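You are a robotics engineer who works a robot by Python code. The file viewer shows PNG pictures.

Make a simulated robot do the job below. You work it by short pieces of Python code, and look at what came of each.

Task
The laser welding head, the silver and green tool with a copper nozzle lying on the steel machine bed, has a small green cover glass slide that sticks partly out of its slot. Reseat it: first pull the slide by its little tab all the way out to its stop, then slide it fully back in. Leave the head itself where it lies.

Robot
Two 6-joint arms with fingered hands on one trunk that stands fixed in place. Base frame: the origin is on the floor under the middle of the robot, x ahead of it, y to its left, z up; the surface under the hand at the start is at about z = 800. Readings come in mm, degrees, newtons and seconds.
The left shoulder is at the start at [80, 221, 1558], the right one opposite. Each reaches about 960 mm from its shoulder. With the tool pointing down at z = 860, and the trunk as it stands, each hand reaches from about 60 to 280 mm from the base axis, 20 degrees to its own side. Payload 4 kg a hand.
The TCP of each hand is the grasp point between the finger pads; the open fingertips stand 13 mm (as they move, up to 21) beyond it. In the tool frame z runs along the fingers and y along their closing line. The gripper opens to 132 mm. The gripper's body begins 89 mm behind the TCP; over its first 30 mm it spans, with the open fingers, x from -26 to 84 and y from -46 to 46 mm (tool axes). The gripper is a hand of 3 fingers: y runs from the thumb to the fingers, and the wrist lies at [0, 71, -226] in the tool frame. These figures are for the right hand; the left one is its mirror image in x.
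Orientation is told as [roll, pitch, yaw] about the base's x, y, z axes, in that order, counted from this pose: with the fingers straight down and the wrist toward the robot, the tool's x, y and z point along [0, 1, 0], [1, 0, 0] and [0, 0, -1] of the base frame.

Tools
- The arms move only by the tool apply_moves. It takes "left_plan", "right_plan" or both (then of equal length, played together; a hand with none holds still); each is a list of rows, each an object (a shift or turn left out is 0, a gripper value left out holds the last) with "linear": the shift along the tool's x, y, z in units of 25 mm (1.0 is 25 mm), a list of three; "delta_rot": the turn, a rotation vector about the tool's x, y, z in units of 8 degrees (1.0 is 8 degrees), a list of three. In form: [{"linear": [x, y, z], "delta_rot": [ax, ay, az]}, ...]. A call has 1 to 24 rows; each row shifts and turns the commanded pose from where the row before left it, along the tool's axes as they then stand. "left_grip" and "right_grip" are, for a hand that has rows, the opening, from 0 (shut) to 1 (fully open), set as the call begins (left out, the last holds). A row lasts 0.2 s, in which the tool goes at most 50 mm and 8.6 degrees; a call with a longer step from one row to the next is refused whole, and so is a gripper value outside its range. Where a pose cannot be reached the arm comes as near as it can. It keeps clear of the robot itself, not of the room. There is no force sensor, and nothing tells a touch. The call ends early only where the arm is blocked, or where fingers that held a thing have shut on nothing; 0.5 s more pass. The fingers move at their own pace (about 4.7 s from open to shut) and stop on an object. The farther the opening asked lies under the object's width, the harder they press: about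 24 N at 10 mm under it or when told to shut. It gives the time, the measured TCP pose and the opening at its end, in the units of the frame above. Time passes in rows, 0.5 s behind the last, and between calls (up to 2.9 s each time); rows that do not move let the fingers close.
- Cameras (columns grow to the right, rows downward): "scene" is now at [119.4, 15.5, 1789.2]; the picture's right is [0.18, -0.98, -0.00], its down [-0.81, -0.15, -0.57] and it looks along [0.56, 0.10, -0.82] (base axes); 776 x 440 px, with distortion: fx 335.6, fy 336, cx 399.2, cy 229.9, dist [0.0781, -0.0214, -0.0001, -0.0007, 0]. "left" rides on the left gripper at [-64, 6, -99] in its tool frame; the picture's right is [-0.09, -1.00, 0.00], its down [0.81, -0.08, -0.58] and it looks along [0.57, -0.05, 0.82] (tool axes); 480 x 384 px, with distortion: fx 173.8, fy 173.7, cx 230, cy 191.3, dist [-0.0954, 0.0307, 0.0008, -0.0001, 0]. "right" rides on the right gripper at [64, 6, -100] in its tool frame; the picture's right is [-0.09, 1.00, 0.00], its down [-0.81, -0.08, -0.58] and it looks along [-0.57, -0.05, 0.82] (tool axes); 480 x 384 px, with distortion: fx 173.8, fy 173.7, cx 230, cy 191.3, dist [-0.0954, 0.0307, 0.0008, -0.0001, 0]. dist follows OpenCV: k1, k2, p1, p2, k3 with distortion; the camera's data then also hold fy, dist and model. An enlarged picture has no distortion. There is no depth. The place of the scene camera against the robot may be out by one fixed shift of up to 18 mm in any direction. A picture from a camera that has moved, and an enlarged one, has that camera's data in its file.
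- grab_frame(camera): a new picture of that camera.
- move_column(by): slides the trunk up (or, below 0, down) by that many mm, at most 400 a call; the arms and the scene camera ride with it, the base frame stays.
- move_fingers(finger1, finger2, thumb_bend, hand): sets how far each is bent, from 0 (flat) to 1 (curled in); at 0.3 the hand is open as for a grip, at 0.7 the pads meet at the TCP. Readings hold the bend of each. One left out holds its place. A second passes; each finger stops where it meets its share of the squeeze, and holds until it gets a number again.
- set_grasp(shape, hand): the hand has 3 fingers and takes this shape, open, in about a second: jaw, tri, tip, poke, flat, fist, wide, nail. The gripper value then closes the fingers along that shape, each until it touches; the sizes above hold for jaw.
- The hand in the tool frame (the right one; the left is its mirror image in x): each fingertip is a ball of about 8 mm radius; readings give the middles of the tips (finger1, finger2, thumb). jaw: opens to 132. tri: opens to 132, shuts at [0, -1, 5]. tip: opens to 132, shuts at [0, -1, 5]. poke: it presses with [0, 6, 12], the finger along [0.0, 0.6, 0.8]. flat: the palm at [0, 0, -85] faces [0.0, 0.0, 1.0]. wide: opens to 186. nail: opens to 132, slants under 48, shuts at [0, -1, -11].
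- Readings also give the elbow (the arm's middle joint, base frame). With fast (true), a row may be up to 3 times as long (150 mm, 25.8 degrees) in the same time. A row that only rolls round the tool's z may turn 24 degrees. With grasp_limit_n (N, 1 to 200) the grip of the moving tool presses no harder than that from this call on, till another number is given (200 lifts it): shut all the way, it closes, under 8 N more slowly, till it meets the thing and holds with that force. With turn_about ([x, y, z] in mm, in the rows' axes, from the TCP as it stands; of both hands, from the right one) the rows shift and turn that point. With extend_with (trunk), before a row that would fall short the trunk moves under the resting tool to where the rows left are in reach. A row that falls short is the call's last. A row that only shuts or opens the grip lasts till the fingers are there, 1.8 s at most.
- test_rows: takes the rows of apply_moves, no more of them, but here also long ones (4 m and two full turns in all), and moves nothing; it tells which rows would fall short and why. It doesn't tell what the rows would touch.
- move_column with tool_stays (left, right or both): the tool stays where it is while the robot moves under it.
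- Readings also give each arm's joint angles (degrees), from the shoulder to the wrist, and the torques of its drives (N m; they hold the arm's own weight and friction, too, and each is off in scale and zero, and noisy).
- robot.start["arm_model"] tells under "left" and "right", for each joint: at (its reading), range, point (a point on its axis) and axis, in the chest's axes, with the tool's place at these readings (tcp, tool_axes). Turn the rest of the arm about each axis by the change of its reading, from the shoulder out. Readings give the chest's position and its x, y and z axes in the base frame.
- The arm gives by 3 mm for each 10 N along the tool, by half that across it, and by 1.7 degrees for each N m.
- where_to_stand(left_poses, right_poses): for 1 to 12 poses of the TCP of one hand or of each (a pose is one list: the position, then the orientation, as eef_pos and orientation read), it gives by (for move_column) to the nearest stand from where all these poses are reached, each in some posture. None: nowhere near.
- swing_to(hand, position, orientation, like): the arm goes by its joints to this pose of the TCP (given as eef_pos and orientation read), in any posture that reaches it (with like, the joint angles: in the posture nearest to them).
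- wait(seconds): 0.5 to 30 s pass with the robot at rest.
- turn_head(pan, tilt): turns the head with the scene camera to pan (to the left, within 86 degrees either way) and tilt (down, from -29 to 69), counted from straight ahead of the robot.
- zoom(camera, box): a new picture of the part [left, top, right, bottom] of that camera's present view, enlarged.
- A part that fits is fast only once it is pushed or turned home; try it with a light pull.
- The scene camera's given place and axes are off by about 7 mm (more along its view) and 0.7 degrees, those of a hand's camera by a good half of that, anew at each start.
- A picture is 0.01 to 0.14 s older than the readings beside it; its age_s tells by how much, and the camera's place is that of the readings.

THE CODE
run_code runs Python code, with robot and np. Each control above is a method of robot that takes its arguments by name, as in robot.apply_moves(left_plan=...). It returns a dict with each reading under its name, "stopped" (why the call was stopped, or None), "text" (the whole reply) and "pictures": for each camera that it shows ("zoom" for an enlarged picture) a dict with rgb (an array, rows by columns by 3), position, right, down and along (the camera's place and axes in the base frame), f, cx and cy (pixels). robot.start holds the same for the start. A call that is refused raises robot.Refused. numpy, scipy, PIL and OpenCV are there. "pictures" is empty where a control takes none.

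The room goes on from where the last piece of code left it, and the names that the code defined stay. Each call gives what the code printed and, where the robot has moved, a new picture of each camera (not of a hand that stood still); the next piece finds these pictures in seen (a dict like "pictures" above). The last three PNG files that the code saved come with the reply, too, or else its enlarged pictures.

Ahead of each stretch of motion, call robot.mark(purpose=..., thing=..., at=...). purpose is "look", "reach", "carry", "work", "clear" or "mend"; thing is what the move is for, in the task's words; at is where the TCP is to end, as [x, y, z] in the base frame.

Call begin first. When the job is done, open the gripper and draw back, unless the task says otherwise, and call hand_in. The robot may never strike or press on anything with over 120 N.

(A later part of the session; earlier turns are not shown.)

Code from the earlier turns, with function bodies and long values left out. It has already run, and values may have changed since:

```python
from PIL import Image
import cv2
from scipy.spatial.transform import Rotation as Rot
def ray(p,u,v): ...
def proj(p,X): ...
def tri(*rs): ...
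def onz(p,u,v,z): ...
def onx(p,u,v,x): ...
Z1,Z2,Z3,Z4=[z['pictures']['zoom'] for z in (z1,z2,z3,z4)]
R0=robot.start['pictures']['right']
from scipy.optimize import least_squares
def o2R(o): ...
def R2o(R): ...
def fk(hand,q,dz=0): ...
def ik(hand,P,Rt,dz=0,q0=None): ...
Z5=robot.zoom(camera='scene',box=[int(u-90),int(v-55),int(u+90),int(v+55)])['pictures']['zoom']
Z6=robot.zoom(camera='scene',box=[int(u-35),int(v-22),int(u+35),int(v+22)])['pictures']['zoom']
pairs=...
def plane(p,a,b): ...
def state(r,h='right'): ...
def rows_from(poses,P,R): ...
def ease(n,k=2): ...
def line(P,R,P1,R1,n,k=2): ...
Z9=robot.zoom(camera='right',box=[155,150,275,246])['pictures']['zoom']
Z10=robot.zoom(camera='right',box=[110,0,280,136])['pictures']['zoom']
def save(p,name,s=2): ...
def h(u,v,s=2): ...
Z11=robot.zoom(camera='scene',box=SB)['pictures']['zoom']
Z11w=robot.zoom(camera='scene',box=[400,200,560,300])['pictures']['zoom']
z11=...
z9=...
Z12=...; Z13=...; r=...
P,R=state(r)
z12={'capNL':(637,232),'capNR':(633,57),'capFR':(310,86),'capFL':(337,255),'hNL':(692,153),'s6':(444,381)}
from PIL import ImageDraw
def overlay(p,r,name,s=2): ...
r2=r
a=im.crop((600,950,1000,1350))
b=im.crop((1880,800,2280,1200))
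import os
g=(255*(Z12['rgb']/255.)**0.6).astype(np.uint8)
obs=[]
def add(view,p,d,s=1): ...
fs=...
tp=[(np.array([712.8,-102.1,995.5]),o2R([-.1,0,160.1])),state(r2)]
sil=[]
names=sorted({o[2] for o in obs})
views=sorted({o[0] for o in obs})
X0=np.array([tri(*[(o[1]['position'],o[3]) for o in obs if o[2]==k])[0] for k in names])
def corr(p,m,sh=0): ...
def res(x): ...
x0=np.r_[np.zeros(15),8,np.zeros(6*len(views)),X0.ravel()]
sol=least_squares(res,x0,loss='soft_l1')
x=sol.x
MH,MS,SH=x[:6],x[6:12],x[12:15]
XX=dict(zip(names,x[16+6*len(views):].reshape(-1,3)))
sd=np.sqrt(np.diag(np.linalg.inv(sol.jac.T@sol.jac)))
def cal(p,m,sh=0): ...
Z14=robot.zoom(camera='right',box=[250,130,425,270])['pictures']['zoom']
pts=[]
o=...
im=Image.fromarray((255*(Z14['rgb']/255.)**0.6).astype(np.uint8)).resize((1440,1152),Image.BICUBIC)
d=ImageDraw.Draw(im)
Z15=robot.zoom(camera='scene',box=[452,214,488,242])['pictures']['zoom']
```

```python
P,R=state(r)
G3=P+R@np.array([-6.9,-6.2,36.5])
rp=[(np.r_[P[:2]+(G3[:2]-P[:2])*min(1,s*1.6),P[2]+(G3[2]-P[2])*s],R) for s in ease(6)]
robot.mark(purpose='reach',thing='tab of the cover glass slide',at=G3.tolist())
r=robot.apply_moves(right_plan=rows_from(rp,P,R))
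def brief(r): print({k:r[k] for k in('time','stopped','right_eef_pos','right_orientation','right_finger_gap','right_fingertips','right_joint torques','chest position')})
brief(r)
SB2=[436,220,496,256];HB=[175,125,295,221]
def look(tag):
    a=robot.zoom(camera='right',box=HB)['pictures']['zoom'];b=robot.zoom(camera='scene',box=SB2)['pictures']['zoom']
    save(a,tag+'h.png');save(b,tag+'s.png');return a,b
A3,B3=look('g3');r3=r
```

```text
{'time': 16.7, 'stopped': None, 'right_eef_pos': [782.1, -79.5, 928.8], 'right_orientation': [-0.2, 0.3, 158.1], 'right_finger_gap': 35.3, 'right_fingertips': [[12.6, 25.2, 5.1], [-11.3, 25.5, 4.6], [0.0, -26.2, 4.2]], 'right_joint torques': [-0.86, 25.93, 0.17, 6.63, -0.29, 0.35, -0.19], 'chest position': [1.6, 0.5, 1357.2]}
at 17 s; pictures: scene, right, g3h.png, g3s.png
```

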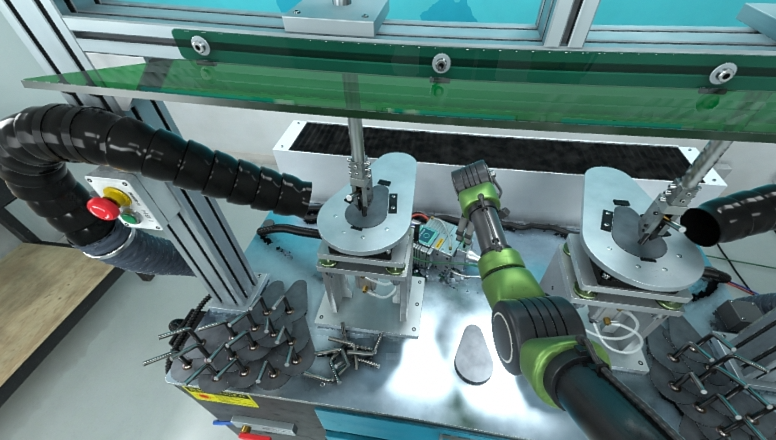

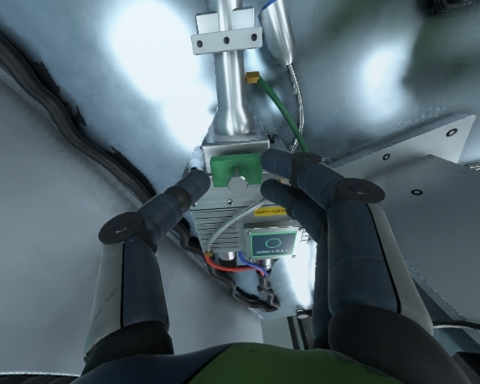

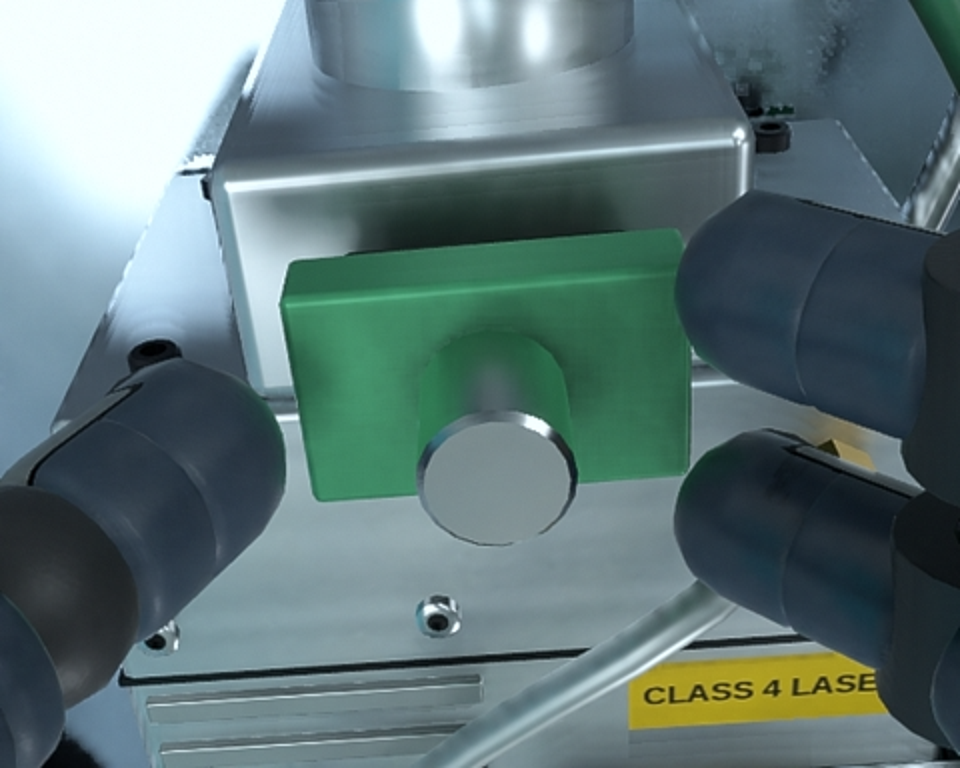

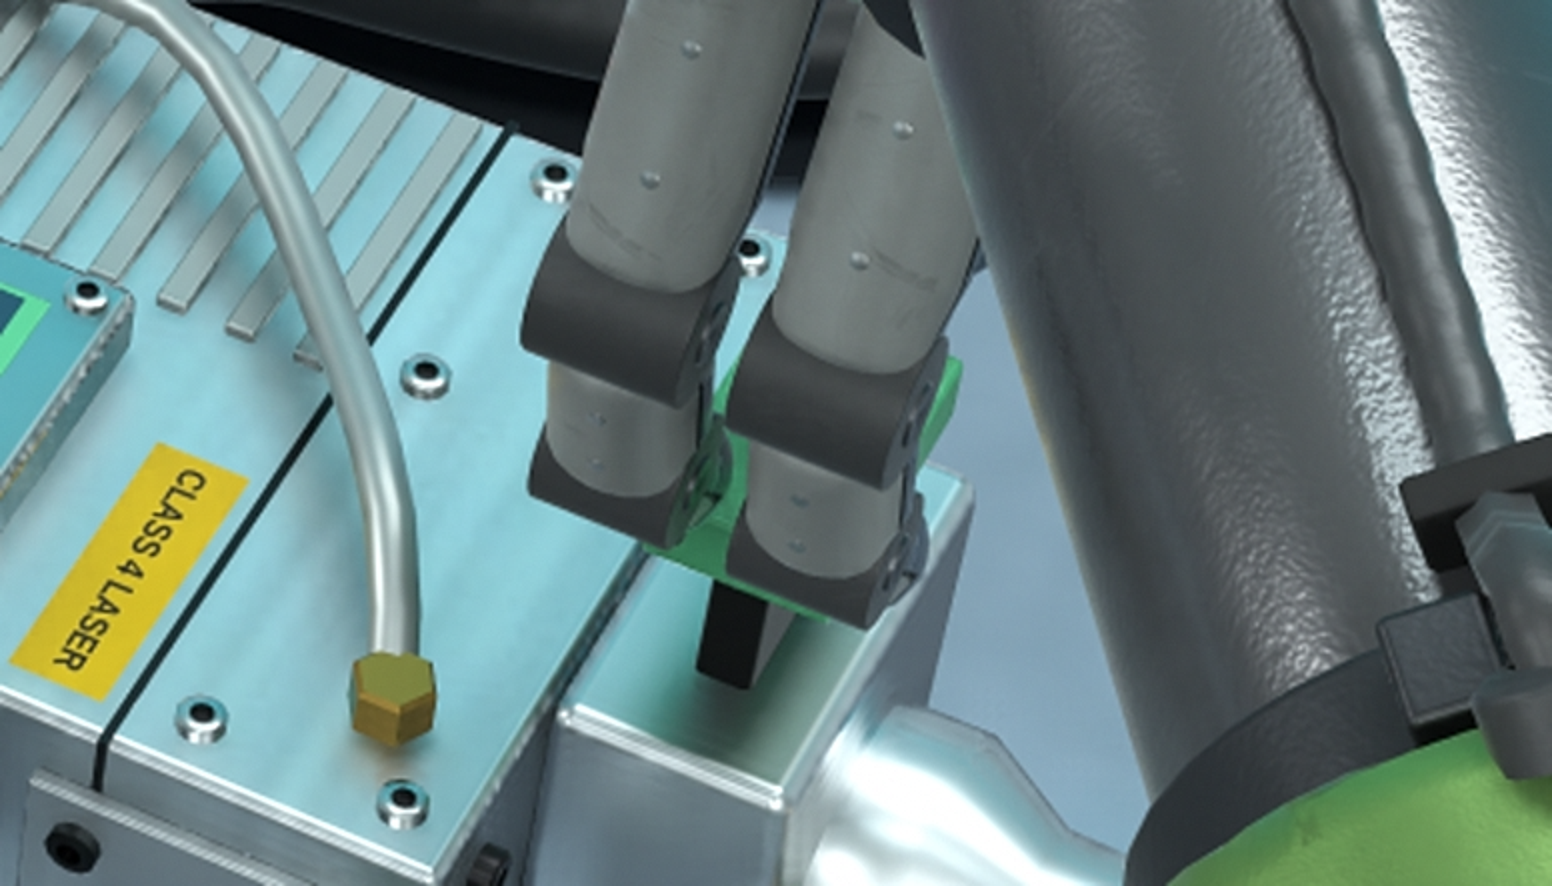

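```python
P,R=state(r)
add('R3',A3,{'knob':(497,478),'capFR':(280,304),'capFL':(315,501),'capNL':(690,473),'s6':(438,621)},2)
add('S4',B3,{'s4':(404,800),'s5':(203,714),'s6':(427,371),'s3':(555,174),'s2':(749,249)},2)
views=sorted({o[0] for o in obs})
X0=np.array([XX[k] for k in names])
sol=least_squares(res,np.r_[MH,MS,SH,8,np.zeros(6*len(views)),X0.ravel()],loss='soft_l1');x=sol.x
MH,MS,SH=x[:6],x[6:12],x[12:15];XX=dict(zip(names,x[16+6*len(views):].reshape(-1,3)))
print(MH);print(x[16:16+6*len(views)].reshape(-1,6))
for k in ('knob','capNL','capNR','capFR','capFL','hNL','hNR','s6'): print(k,XX[k],R.T@(XX[k]-P))
# scale check from the knob's apparent size in the two hand views
print(123.5/Z12['f'],160.5/A3['f'],(XX['knob']-cal(Z12,MH)['position'])@Z12['along']*123.5/2/Z12['f'],(XX['knob']-cal(A3,MH)['position'])@A3['along']*160.5/2/A3['f'])
for uv,f in (((598,463),1),((796,545),0)):
    o,d=ray(cal(B3,MS,SH),*h(*uv));o=R.T@(o-P);d=R.T@d;print(o+d*(51-o[1])/d[1])
```

```text
[-5.1   1.09  2.42 -0.07  0.29  0.35]
[[-0.01 -0.38 -0.03 -0.02  0.01 -0.04]
 [-0.06  0.01 -0.13 -0.    0.01  0.01]
 [ 0.63  0.35  0.22  0.03 -0.04 -0.01]
 [-0.39 -0.01 -0.03 -0.    0.03  0.01]
 [ 0.03  0.02 -0.    0.01 -0.02  0.01]
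 [-0.02  0.04  0.01  0.01  0.01  0.03]
 [ 0.01 -0.02 -0.01  0.01 -0.   -0.02]
 [-0.01 -0.03  0.   -0.01 -0.   -0.01]
 [ 0.   -0.   -0.01  0.    0.01 -0.  ]]
knob [782.89 -78.82 928.84] [-0.92 -0.48 -0.04]
capNL [769.37 -61.51 913.24] [-11.89  18.6   15.51]
capNR [760.77 -82.45 913.88] [10.75 18.77 14.78]
capFR [795.61 -95.88 912.6 ] [ 10.21 -18.56  16.26]
capFL [803.74 -75.91 913.85] [-11.35 -18.66  15.09]
hNL [760.72 -54.87 885.49] [-14.72  29.25  43.21]
hNR [751.43 -79.78 884.43] [11.85 28.58 44.18]
s6 [809.42 -38.02 887.73] [-48.54  -9.66  41.29]
0.18121790168745414 0.23686540731995276 13.619370310098505 13.62356047336519
[ -9.82  51.   -22.21]
[ 12.64  51.   -21.84]
at 17 s; pictures: none, as the robot has not moved
```

```python
dl=np.array([-1.1,-2.6,0.])
robot.mark(purpose='reach',thing='tab of the cover glass slide',at=(P+R@dl).tolist())
r=robot.apply_moves(right_plan=[{'linear':(dl/25).tolist()}]+[{'linear':[0,0,0]}]*4,right_grip=0.0,grasp_limit_n=12)
brief(r);print(r['right_bend'])
A4,B4=look('g4');r4=r
```

```text
{'time': 18.4, 'stopped': None, 'right_eef_pos': [786.1, -79.8, 929.1], 'right_orientation': [-0.2, 0.2, 158.1], 'right_finger_gap': 3.7, 'right_fingertips': [[11.5, 10.0, 6.0], [-12.4, 12.3, 4.9], [-0.3, -11.5, 3.5]], 'right_joint torques': [-1.0, 24.58, -0.92, 6.69, -0.17, 0.44, -0.07], 'chest position': [1.8, 0.3, 1357.2]}
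[0.68, 0.67, 0.69]
at 18 s; pictures: scene, right, g4h.png, g4s.png
```

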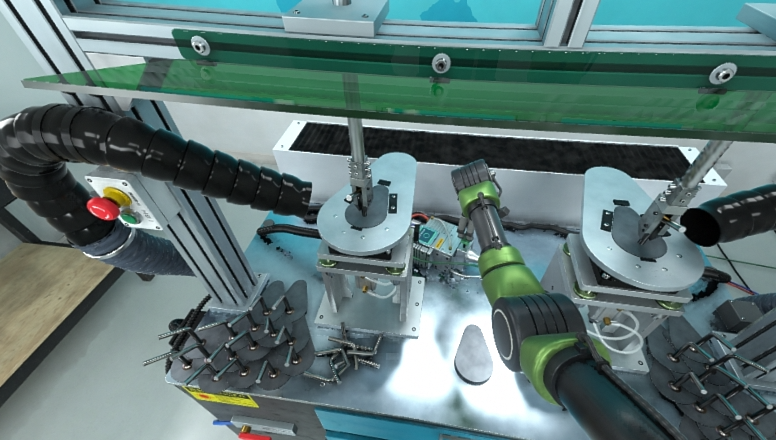

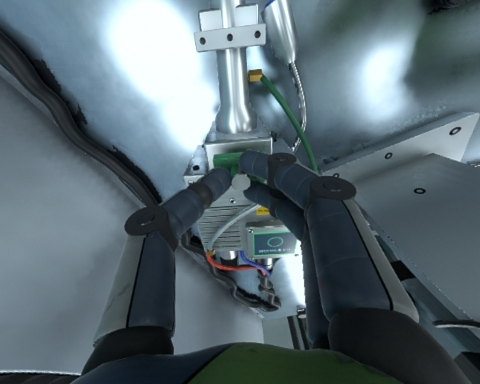

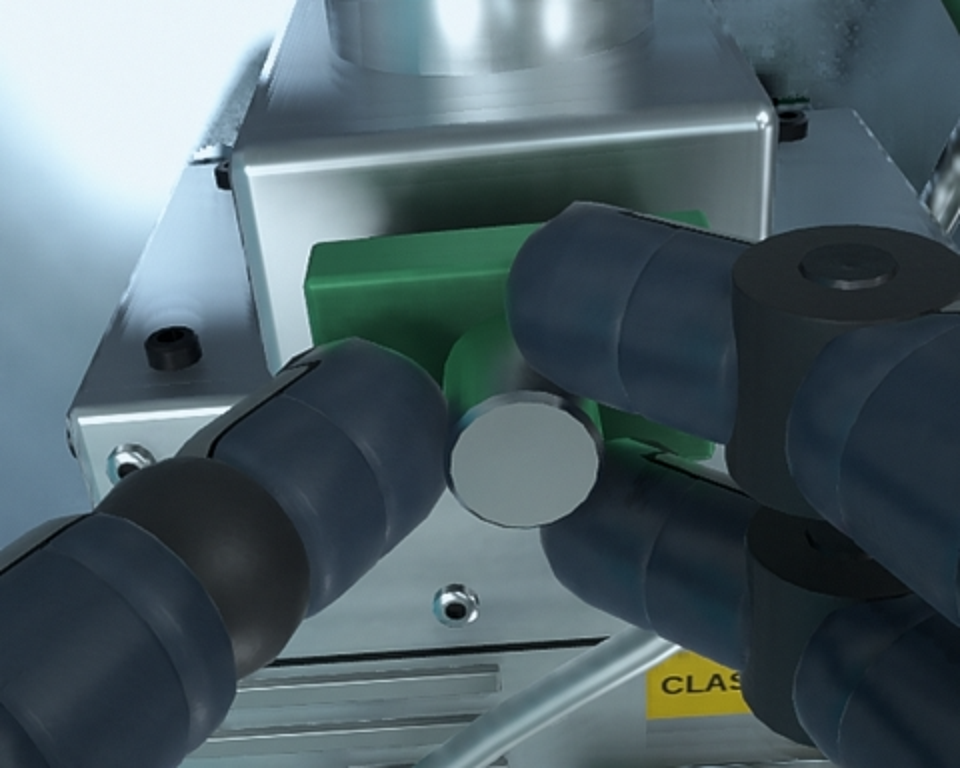

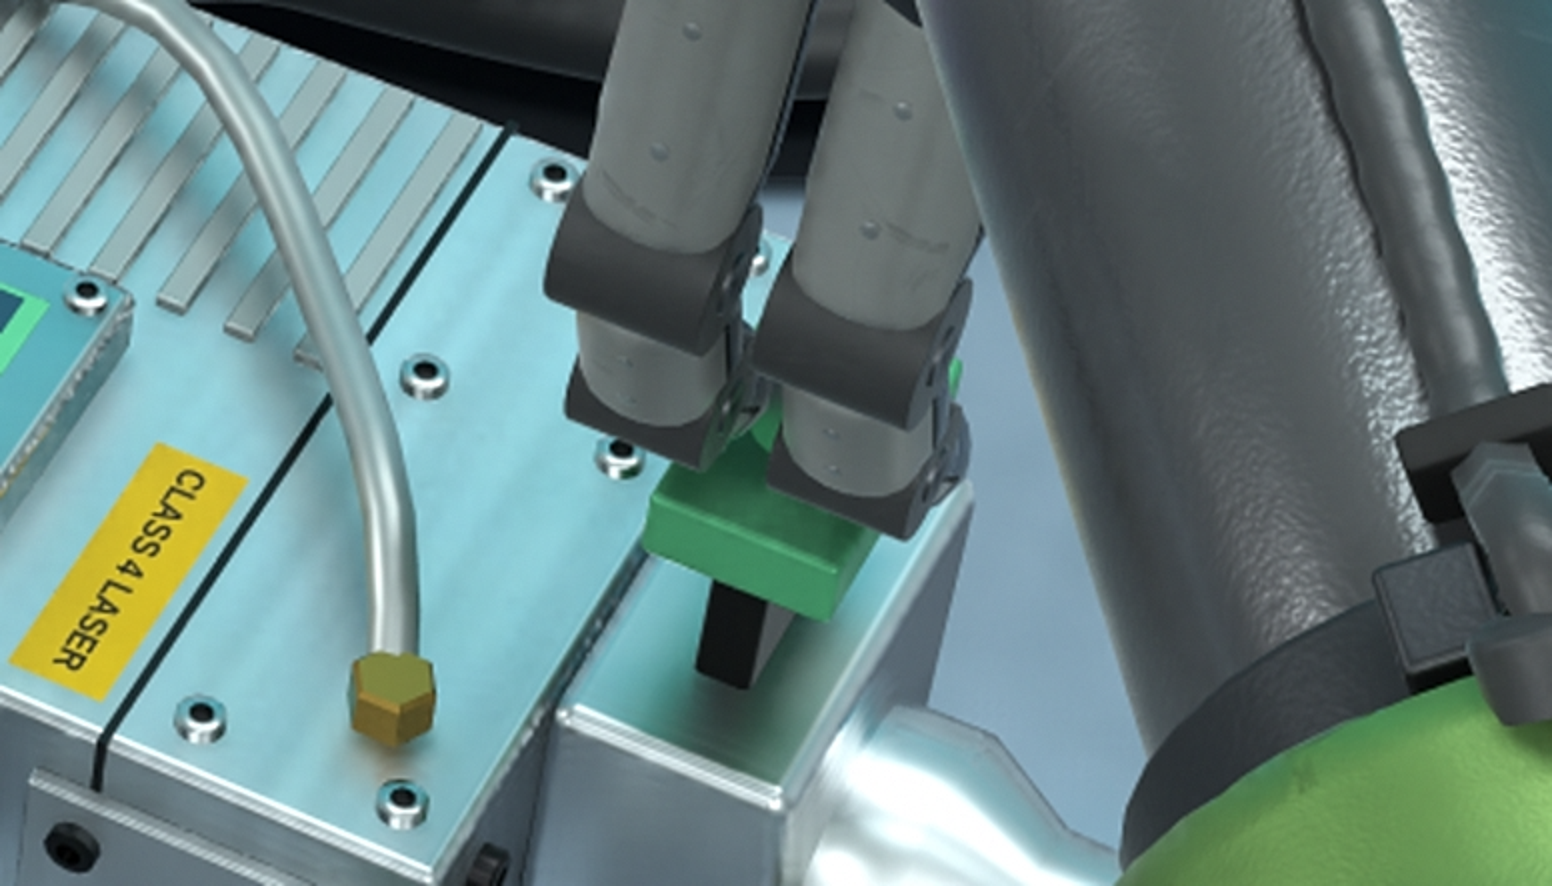

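```python
def track(ref,new,box,rad=(40,130)):
    l,t,rr_,b=[int(v/2) for v in box]
    T=ref['rgb'][t:b,l:rr_];H,W=new['rgb'].shape[:2]
    l0,t0=max(0,l-rad[0]),max(0,t-rad[1])
    m=cv2.matchTemplate(new['rgb'][t0:min(H,b+rad[1]),l0:min(W,rr_+rad[0])],T,cv2.TM_CCOEFF_NORMED)
    j,i=np.unravel_index(m.argmax(),m.shape)
    sp=lambda a,b,c:0.5*(a-c)/(a-2*b+c)
    di=sp(*m[j,i-1:i+2]) if 0<i<m.shape[1]-1 else 0;dj=sp(*m[j-1:j+2,i]) if 0<j<m.shape[0]-1 else 0
    return np.array([l0+i+di-l,t0+j+dj-t]),round(float(m.max()),2)
vz=np.diff(proj(cal(B4,MS,SH),[XX['capNL'],XX['capNL']+[0,0,10]]),axis=0)[0]/10;print(vz)
def report(A,B):
    c,qc=track(B4,B,(655,500,830,600));hd,qh=track(B4,B,(540,690,820,830),(15,30));s,qs=track(B4,B,(20,440,250,700),(15,30));k,qk=track(A4,A,(445,385,605,530),(20,40))
    print('cap rise %.1f'%(c@vz/(vz@vz)),c,qc,'| housing rise %.2f'%(hd@vz/(vz@vz)),hd,qh,'| label',s,qs,'| knob in hand px',k,qk)
def vmove(dz,n,**kw):
    P,R=state(r);return robot.apply_moves(right_plan=rows_from(line(P,R,P+[0,0,dz],R,n,1),P,R),**kw)
P4,R4=state(r)
robot.mark(purpose='work',thing='cover glass slide: pull out to its stop',at=(P4+[0,0,20]).tolist())
r=vmove(10,4);brief(r)
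A5,B5=look('g5');report(A5,B5)
```

```text
[ 0.6  -3.05]
{'time': 19.7, 'stopped': None, 'right_eef_pos': [785.6, -80.8, 938.3], 'right_orientation': [-0.2, 0.1, 158.1], 'right_finger_gap': 4.0, 'right_fingertips': [[12.9, 6.4, 3.8], [-11.7, 10.8, 5.9], [-0.2, -8.9, 3.7]], 'right_joint torques': [-2.07, 29.38, -0.28, 7.58, -0.49, 1.16, -0.08], 'chest position': [1.8, 0.4, 1357.2]}
cap rise 8.7 [  7.6  -26.01] 0.93 | housing rise 0.05 [1.13 0.06] 0.98 | label [1.05 0.16] 1.0 | knob in hand px [1.6  3.94] 0.9
at 20 s; pictures: scene, right, g5h.png, g5s.png
```

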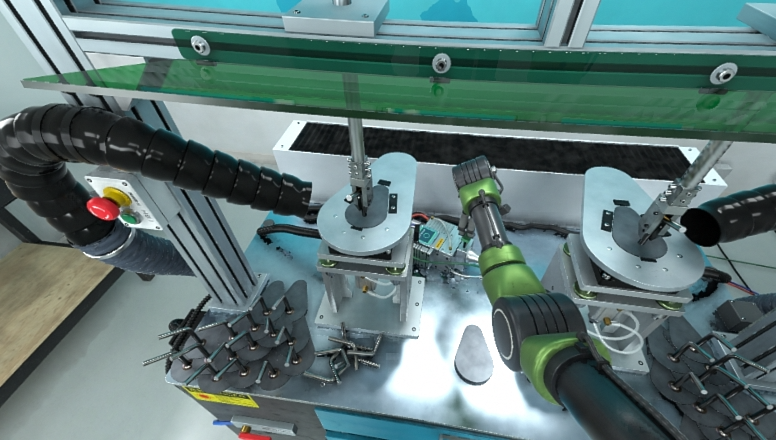

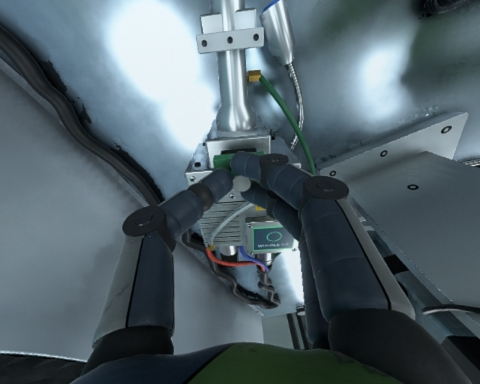

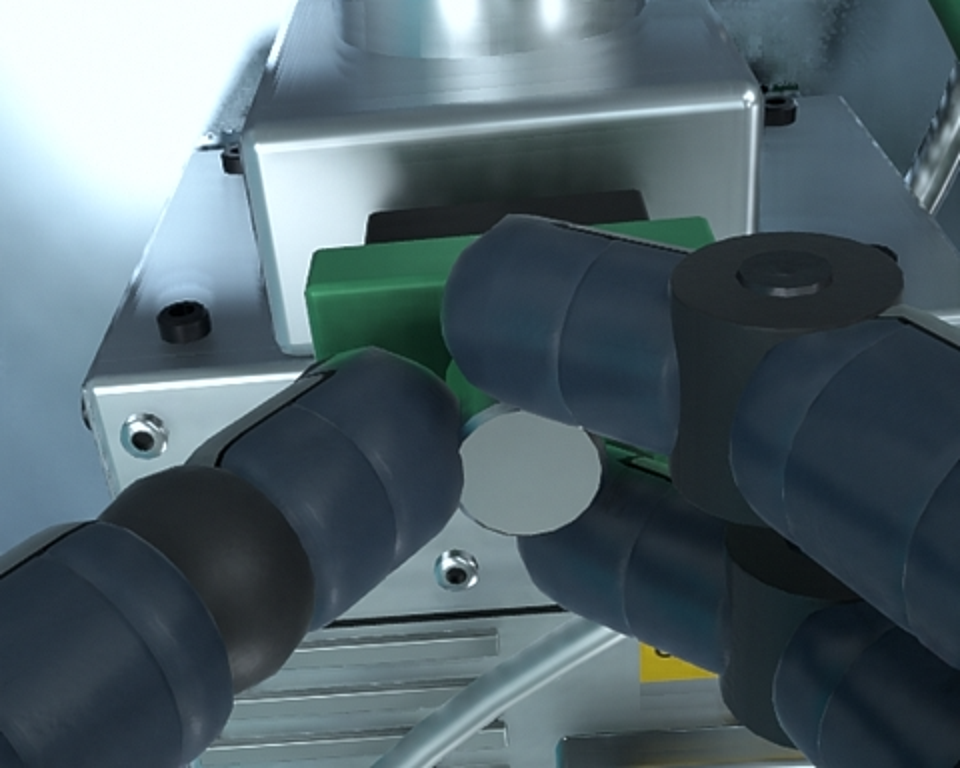

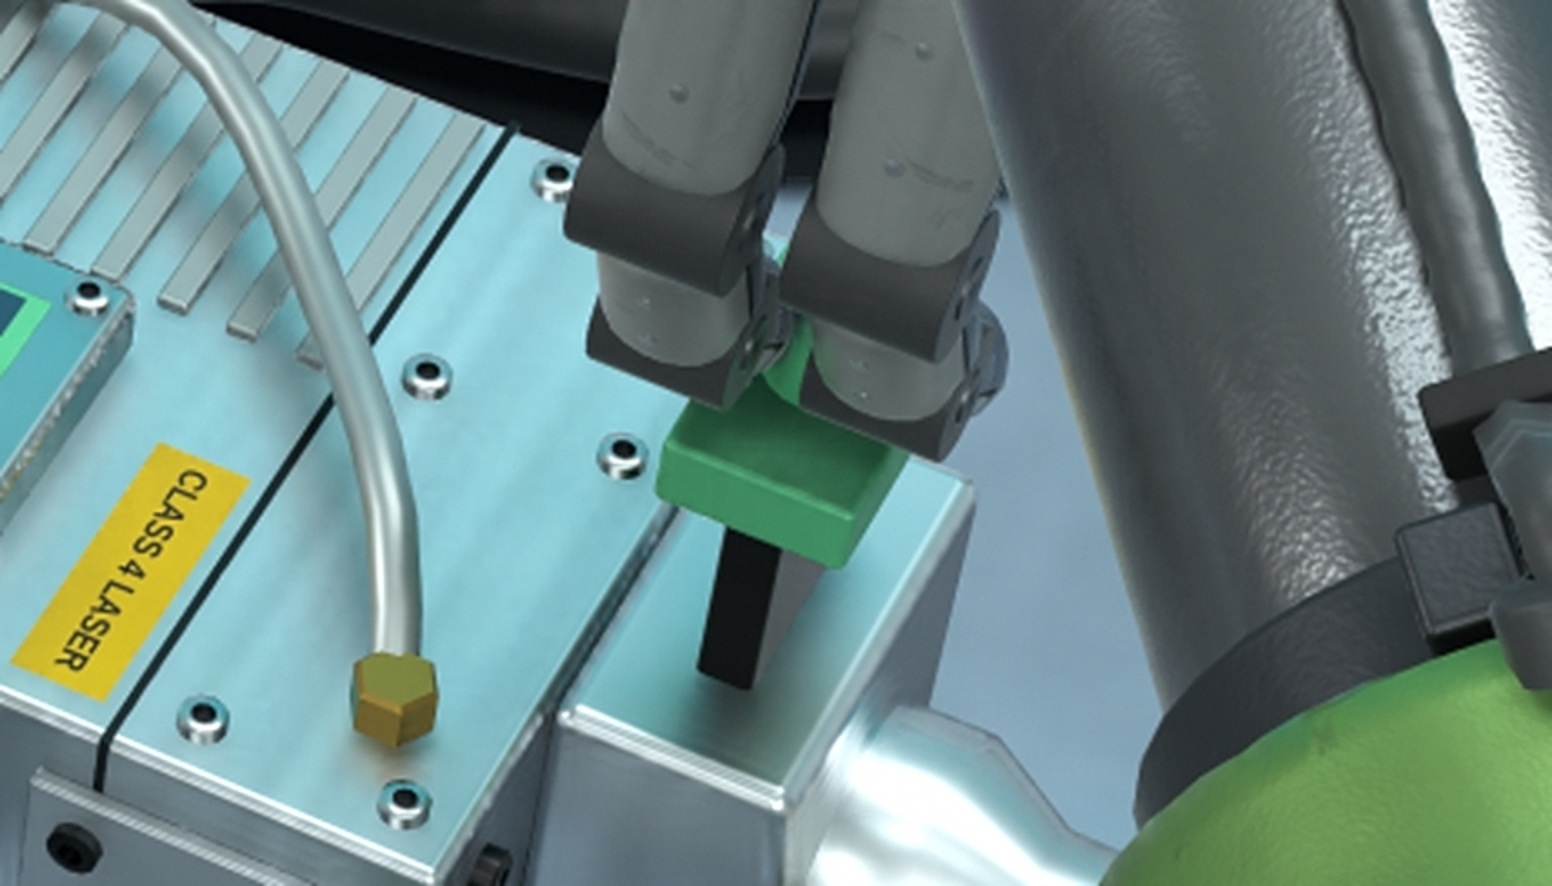

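```python
r=vmove(8,3);brief(r)
A6,B6=look('g6');report(A6,B6)
```

```text
{'time': 20.9, 'stopped': None, 'right_eef_pos': [786.4, -80.2, 946.1], 'right_orientation': [-0.2, 0.2, 158.2], 'right_finger_gap': 4.0, 'right_fingertips': [[12.9, 6.4, 3.8], [-11.7, 10.8, 5.9], [-0.2, -8.9, 3.7]], 'right_joint torques': [-1.65, 29.06, -0.24, 8.35, -0.17, 0.76, -0.01], 'chest position': [1.9, 0.3, 1357.2]}
cap rise 17.0 [ 10.6  -51.83] 0.87 | housing rise 0.07 [ 0.22 -0.17] 0.95 | label [-0.27 -0.07] 1.0 | knob in hand px [1.77 3.53] 0.85
at 21 s; pictures: scene, right, g6h.png, g6s.png
```

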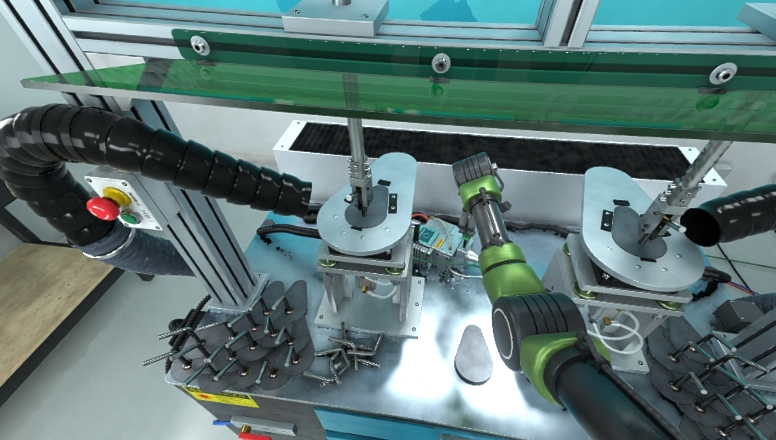

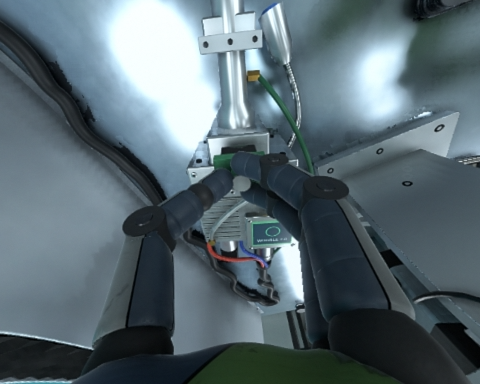

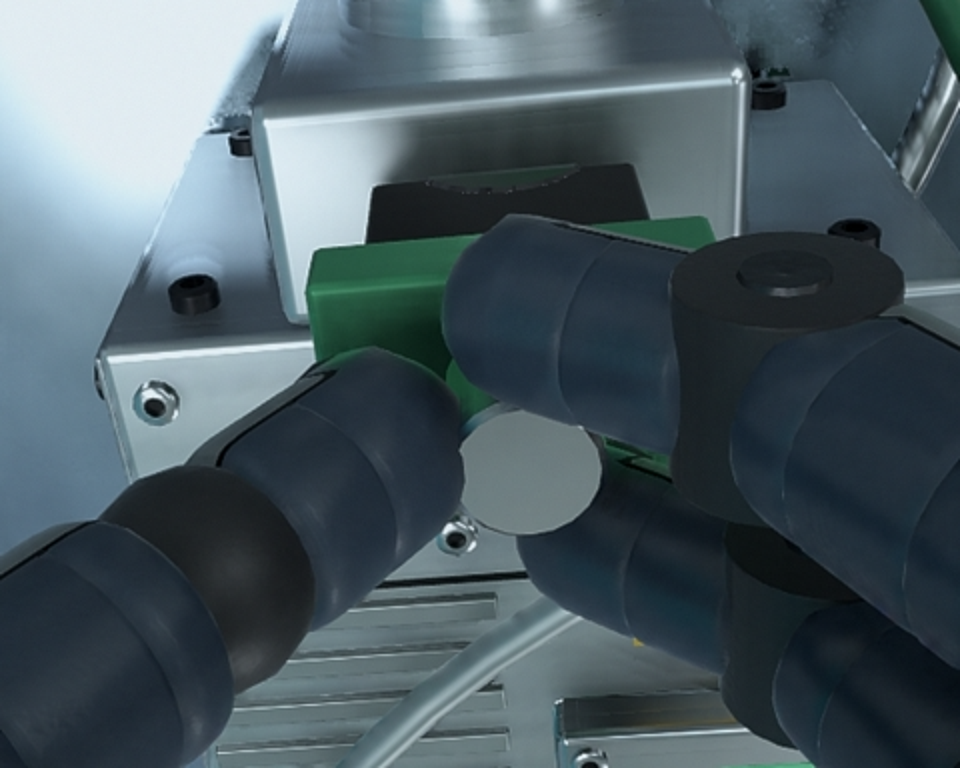

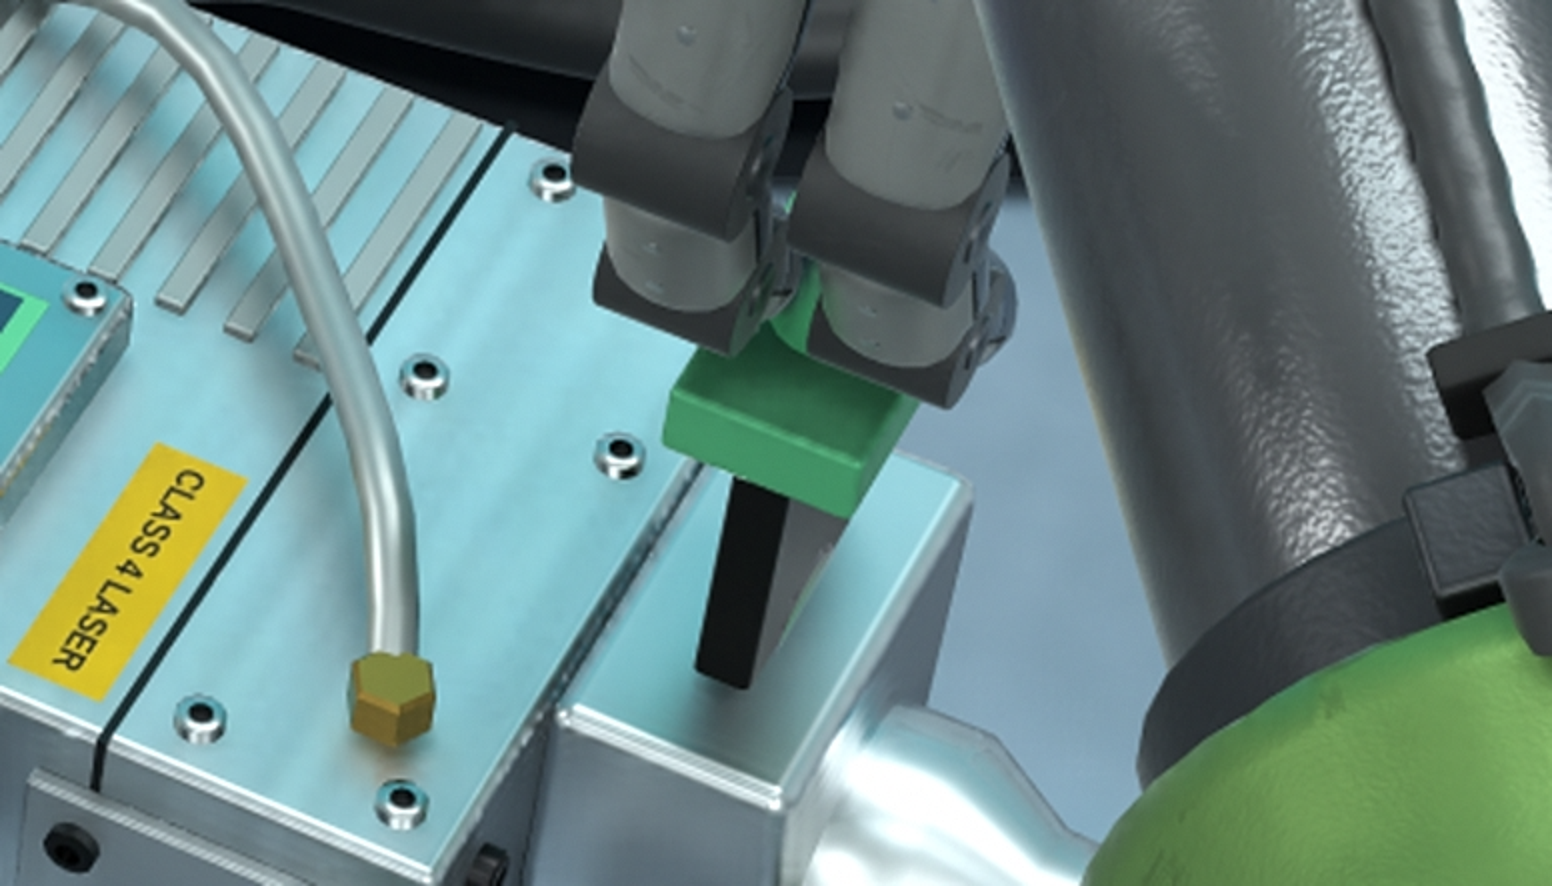

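```python
def capbox(rise): 
    d=2*vz*rise;return (655+d[0],500+d[1],830+d[0],600+d[1])
def meas(Bp,rise,A,B):
    c,qc=track(Bp,B,capbox(rise),(25,60));hd,_=track(B4,B,(540,690,820,830),(15,30));k,_=track(A6,A,(465,415,605,540),(20,40))
    return float(c@vz/(vz@vz)),qc,float(hd@vz/(vz@vz)),k
robot.mark(purpose='work',thing='cover glass slide: pull out to its stop',at=(P4+[0,0,38]).tolist())
rise=17.0;Bp=B6
for i in range(4):
    r=vmove(6,2);A,B=look('g7')
    d,qc,hd,k=meas(Bp,rise,A,B);rise+=d;Bp=B
    print(r['right_eef_pos'],r['right_joint torques'],r['right_finger_gap'],'step %.1f rise %.1f housing %.2f'%(d,rise,hd),qc,k)
    if d<5 or hd>0.5 or abs(k[1])>2.5 or r['stopped'] or r['right_joint torques'][1]>33: break
```

```text
[785.4, -79.8, 952.3] [-0.01, 28.97, -0.86, 8.0, -0.6, 0.77, -0.15] 4.0 step 7.0 rise 24.0 housing 0.12 0.83 [0.27 0.25]
[786.4, -81.0, 958.1] [-1.13, 29.46, -0.39, 8.48, -0.35, 0.77, -0.09] 4.0 step 5.5 rise 29.5 housing 0.14 0.9 [0.13 0.03]
[786.6, -80.2, 962.1] [0.42, 32.95, -0.4, 10.41, -1.02, 0.82, -0.26] 4.0 step 2.3 rise 31.8 housing 0.18 0.96 [ 2.09 -6.32]
at 24 s; pictures: scene, right, g7h.png, g7s.png
```

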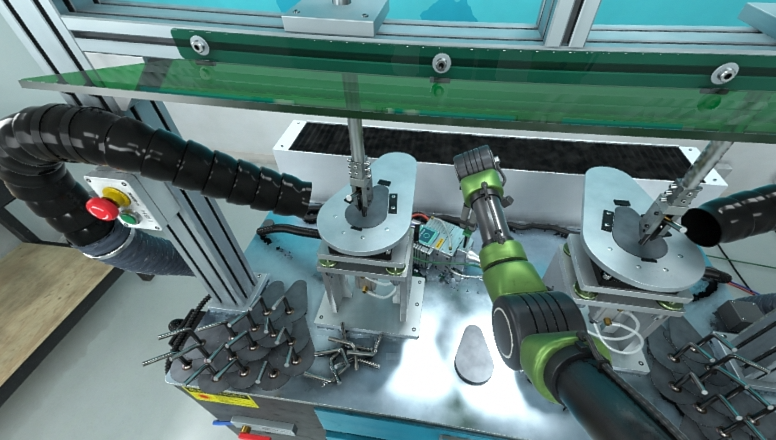

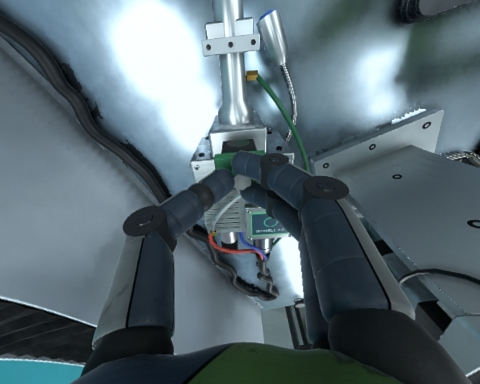

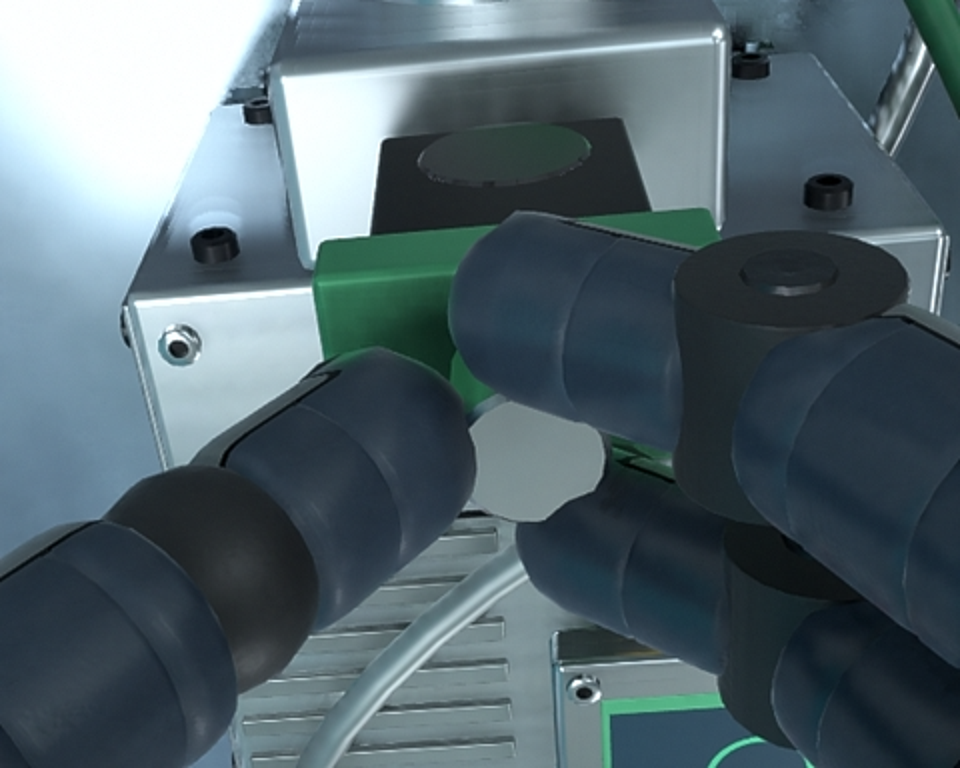

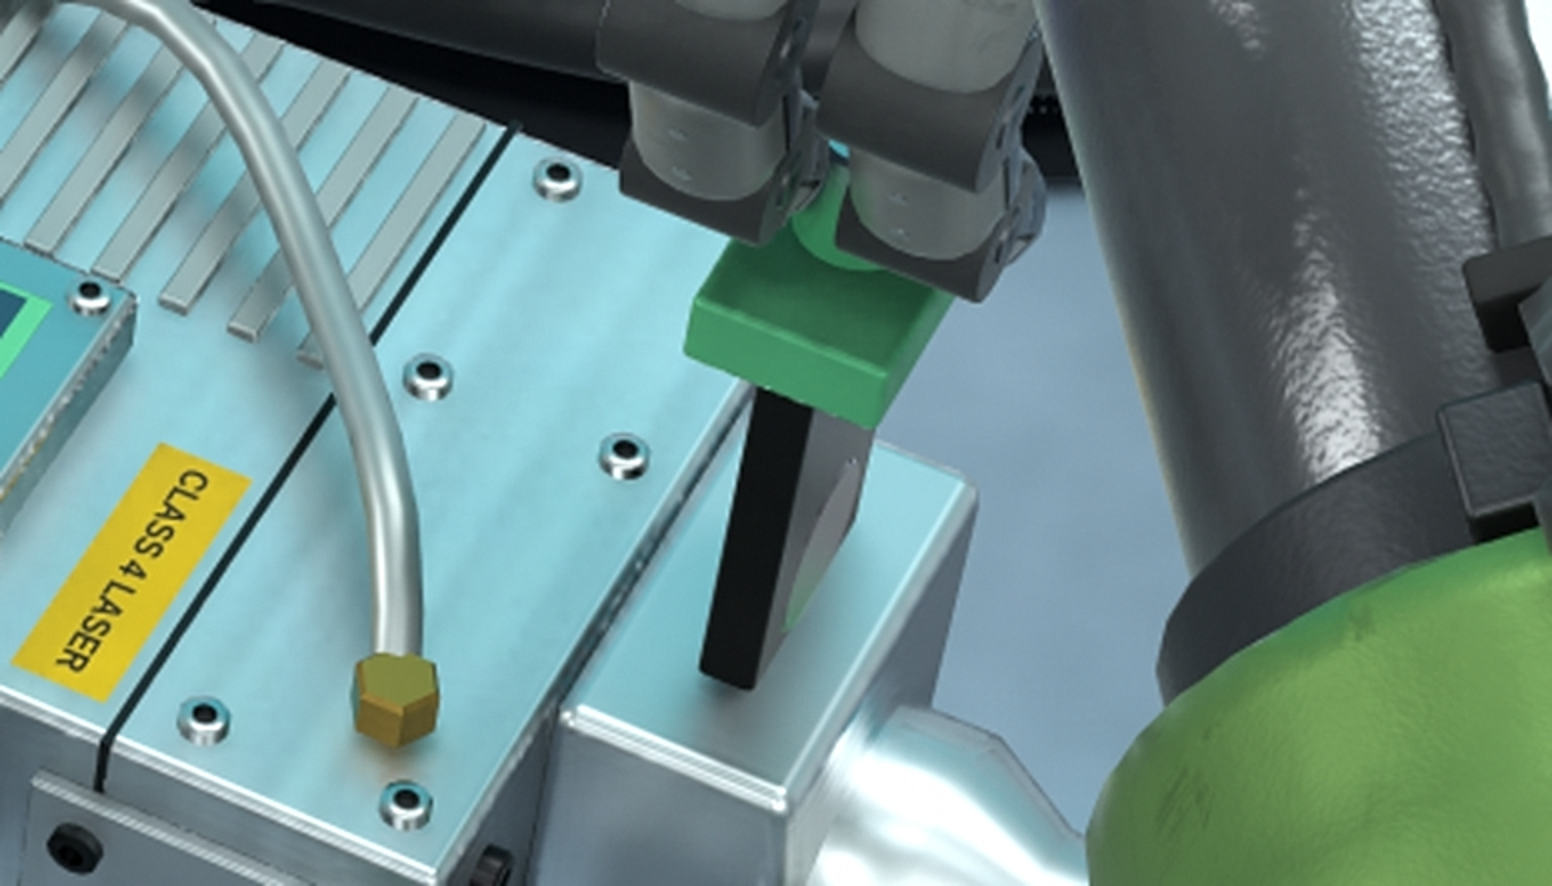

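```python
A7,B7,r7=A,B,r
A8,B8=look('g8');print(meas(B7,rise,A8,B8))
Ac,Bc=cal(A7,MH),cal(B7,MS,SH)
P,R=state(r)
b=tri(ray(Ac,*h(622,117)),ray(Bc,*h(753,690)));print('plate foot',b)
c=tri(ray(Ac,*h(709,208)),ray(Bc,*h(873,431)));print('cap bottom',c,R.T@(c[0]-P))
print('plate foot L',onz(Bc,*h(700,672),b[0][2]),'cap top',onx(Bc,*h(882,380),c[0][0]))
print('start cap bottom',onx(cal(B4,MS,SH),*h(830,622),c[0][0]),'now',onx(Bc,*h(873,431),c[0][0]))
print('nozzle',tri(ray(cal(Z4,MH),132,349),ray(cal(Z10,MH),*h(357,37))))
nrm=R[:,0]
for uv in ((505,186),(418,160),(592,147),(505,123)):
    o,d=ray(Ac,*h(*uv));print('glass',o+d*((b[0]-o)@nrm)/(d@nrm))
```

```text
(-0.0013678093496743706, 1.0, 0.17583237485029915, array([ 2.09, -6.3 ]))
plate foot (array([767.44, -75.89, 885.59]), [0.4, 0.4])
cap bottom (array([762.17, -81.88, 935.47]), [0.4, 0.4]) [10.76 22.14 26.52]
plate foot L [769.03 -70.2  885.59] cap top [762.17 -81.98 943.18]
start cap bottom [762.17 -82.71 903.63] now [762.17 -82.23 935.11]
nozzle (array([ 716.53, -239.43,  847.4 ]), [0.1, 0.1])
glass [782.29 -81.93 906.87]
glass [791.81 -85.72 895.52]
glass [772.02 -77.77 896.65]
glass [781.4  -81.49 884.81]
at 24 s; pictures: g8h.png, g8s.png
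```

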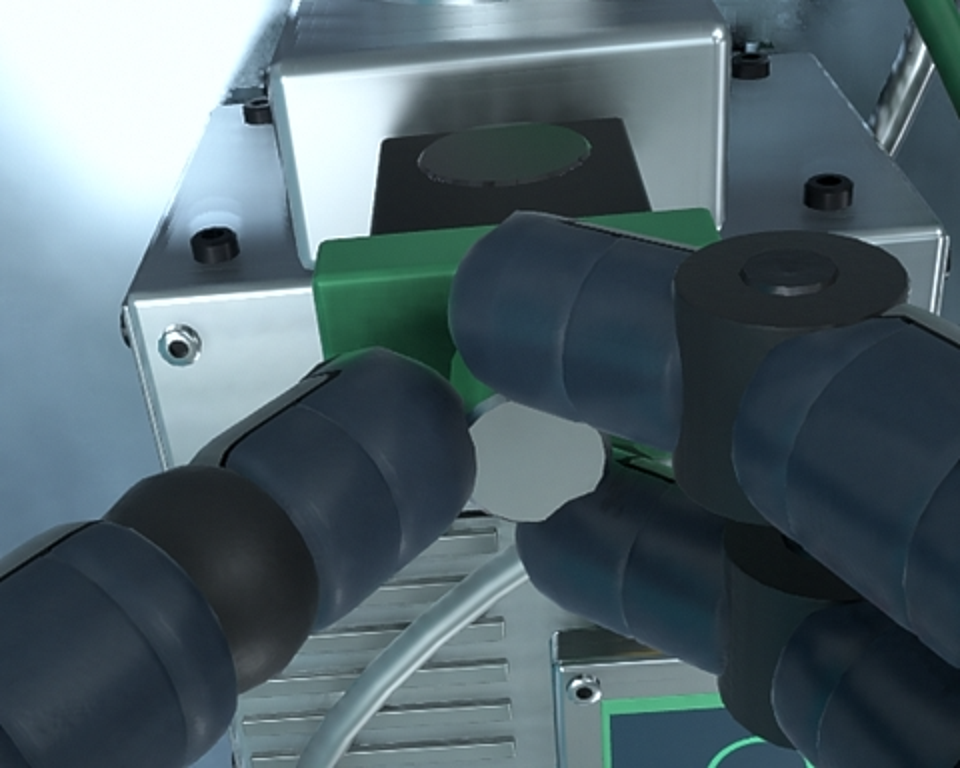

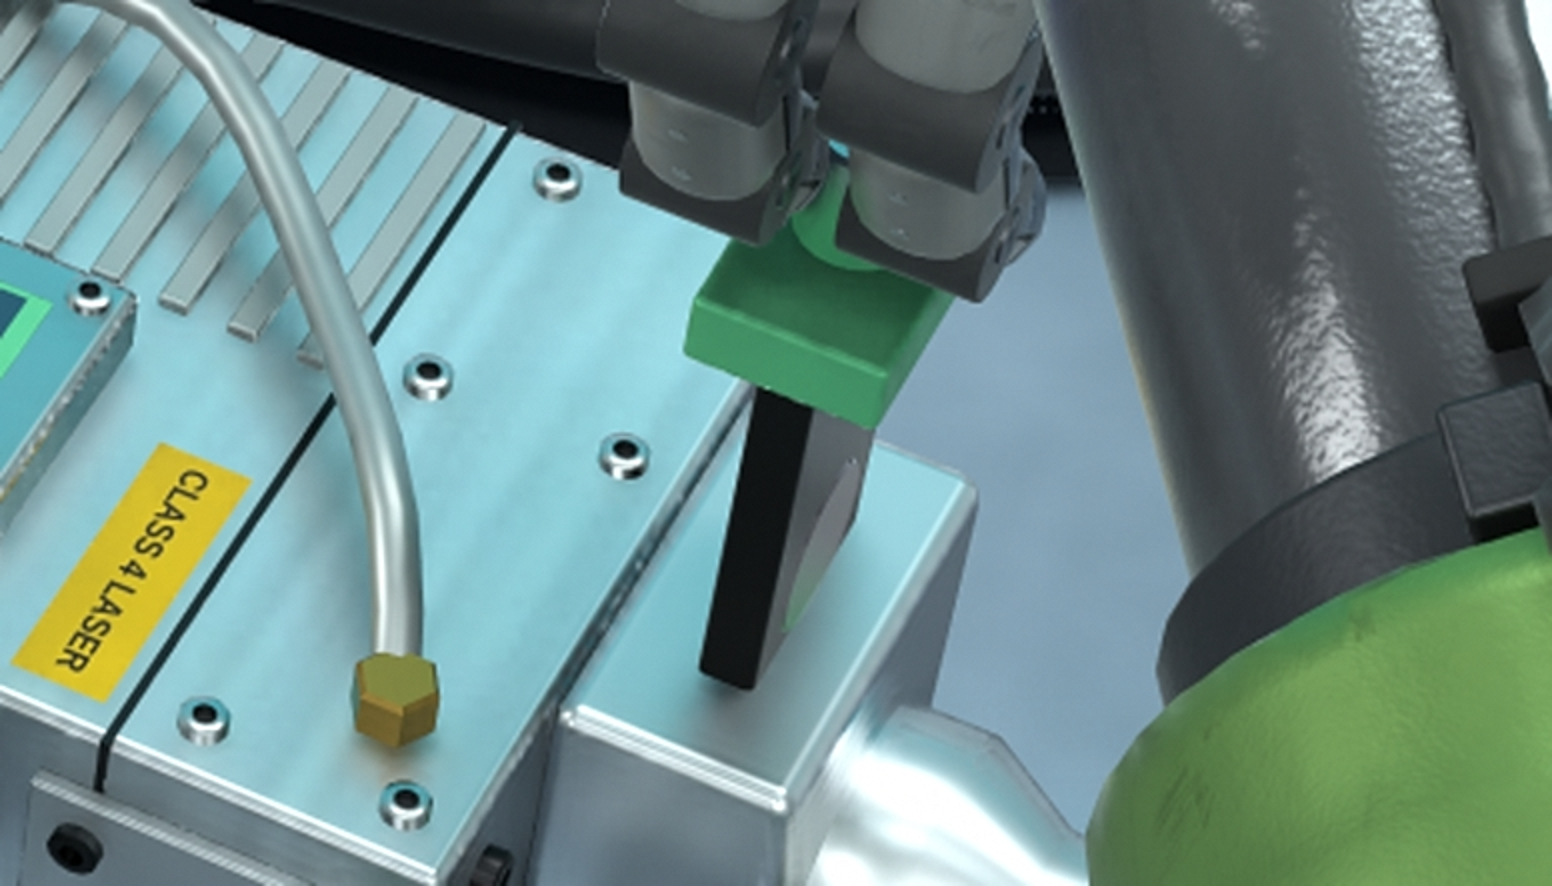

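```python
robot.mark(purpose='work',thing='cover glass slide: slide fully back in',at=[786,-80,911])
P,R=state(r)
st=[3,6,8,8,8,8,6,4,2.5,1.5]
r=robot.apply_moves(right_plan=rows_from([(P-[0,0,s],R) for s in np.cumsum(st)],P,R));brief(r)
A9,B9=look('g9');report(A9,B9)
```

```text
{'time': 26.0, 'stopped': None, 'right_eef_pos': [786.2, -80.5, 911.6], 'right_orientation': [-0.3, 0.3, 158.1], 'right_finger_gap': 3.1, 'right_fingertips': [[11.8, 2.9, 4.3], [-11.7, 10.8, 5.9], [-0.2, -8.9, 3.7]], 'right_joint torques': [-2.87, 23.06, -0.31, 5.03, 0.39, -0.11, -0.01], 'chest position': [3.4, 0.6, 1358.3]}
cap rise 3.3 [-39.1  -18.17] 0.57 | housing rise -0.09 [-1.1   0.07] 0.9 | label [-1.12 -0.05] 1.0 | knob in hand px [ 3.49 -1.85] 0.69
at 26 s; pictures: scene, right, g9h.png, g9s.png
```

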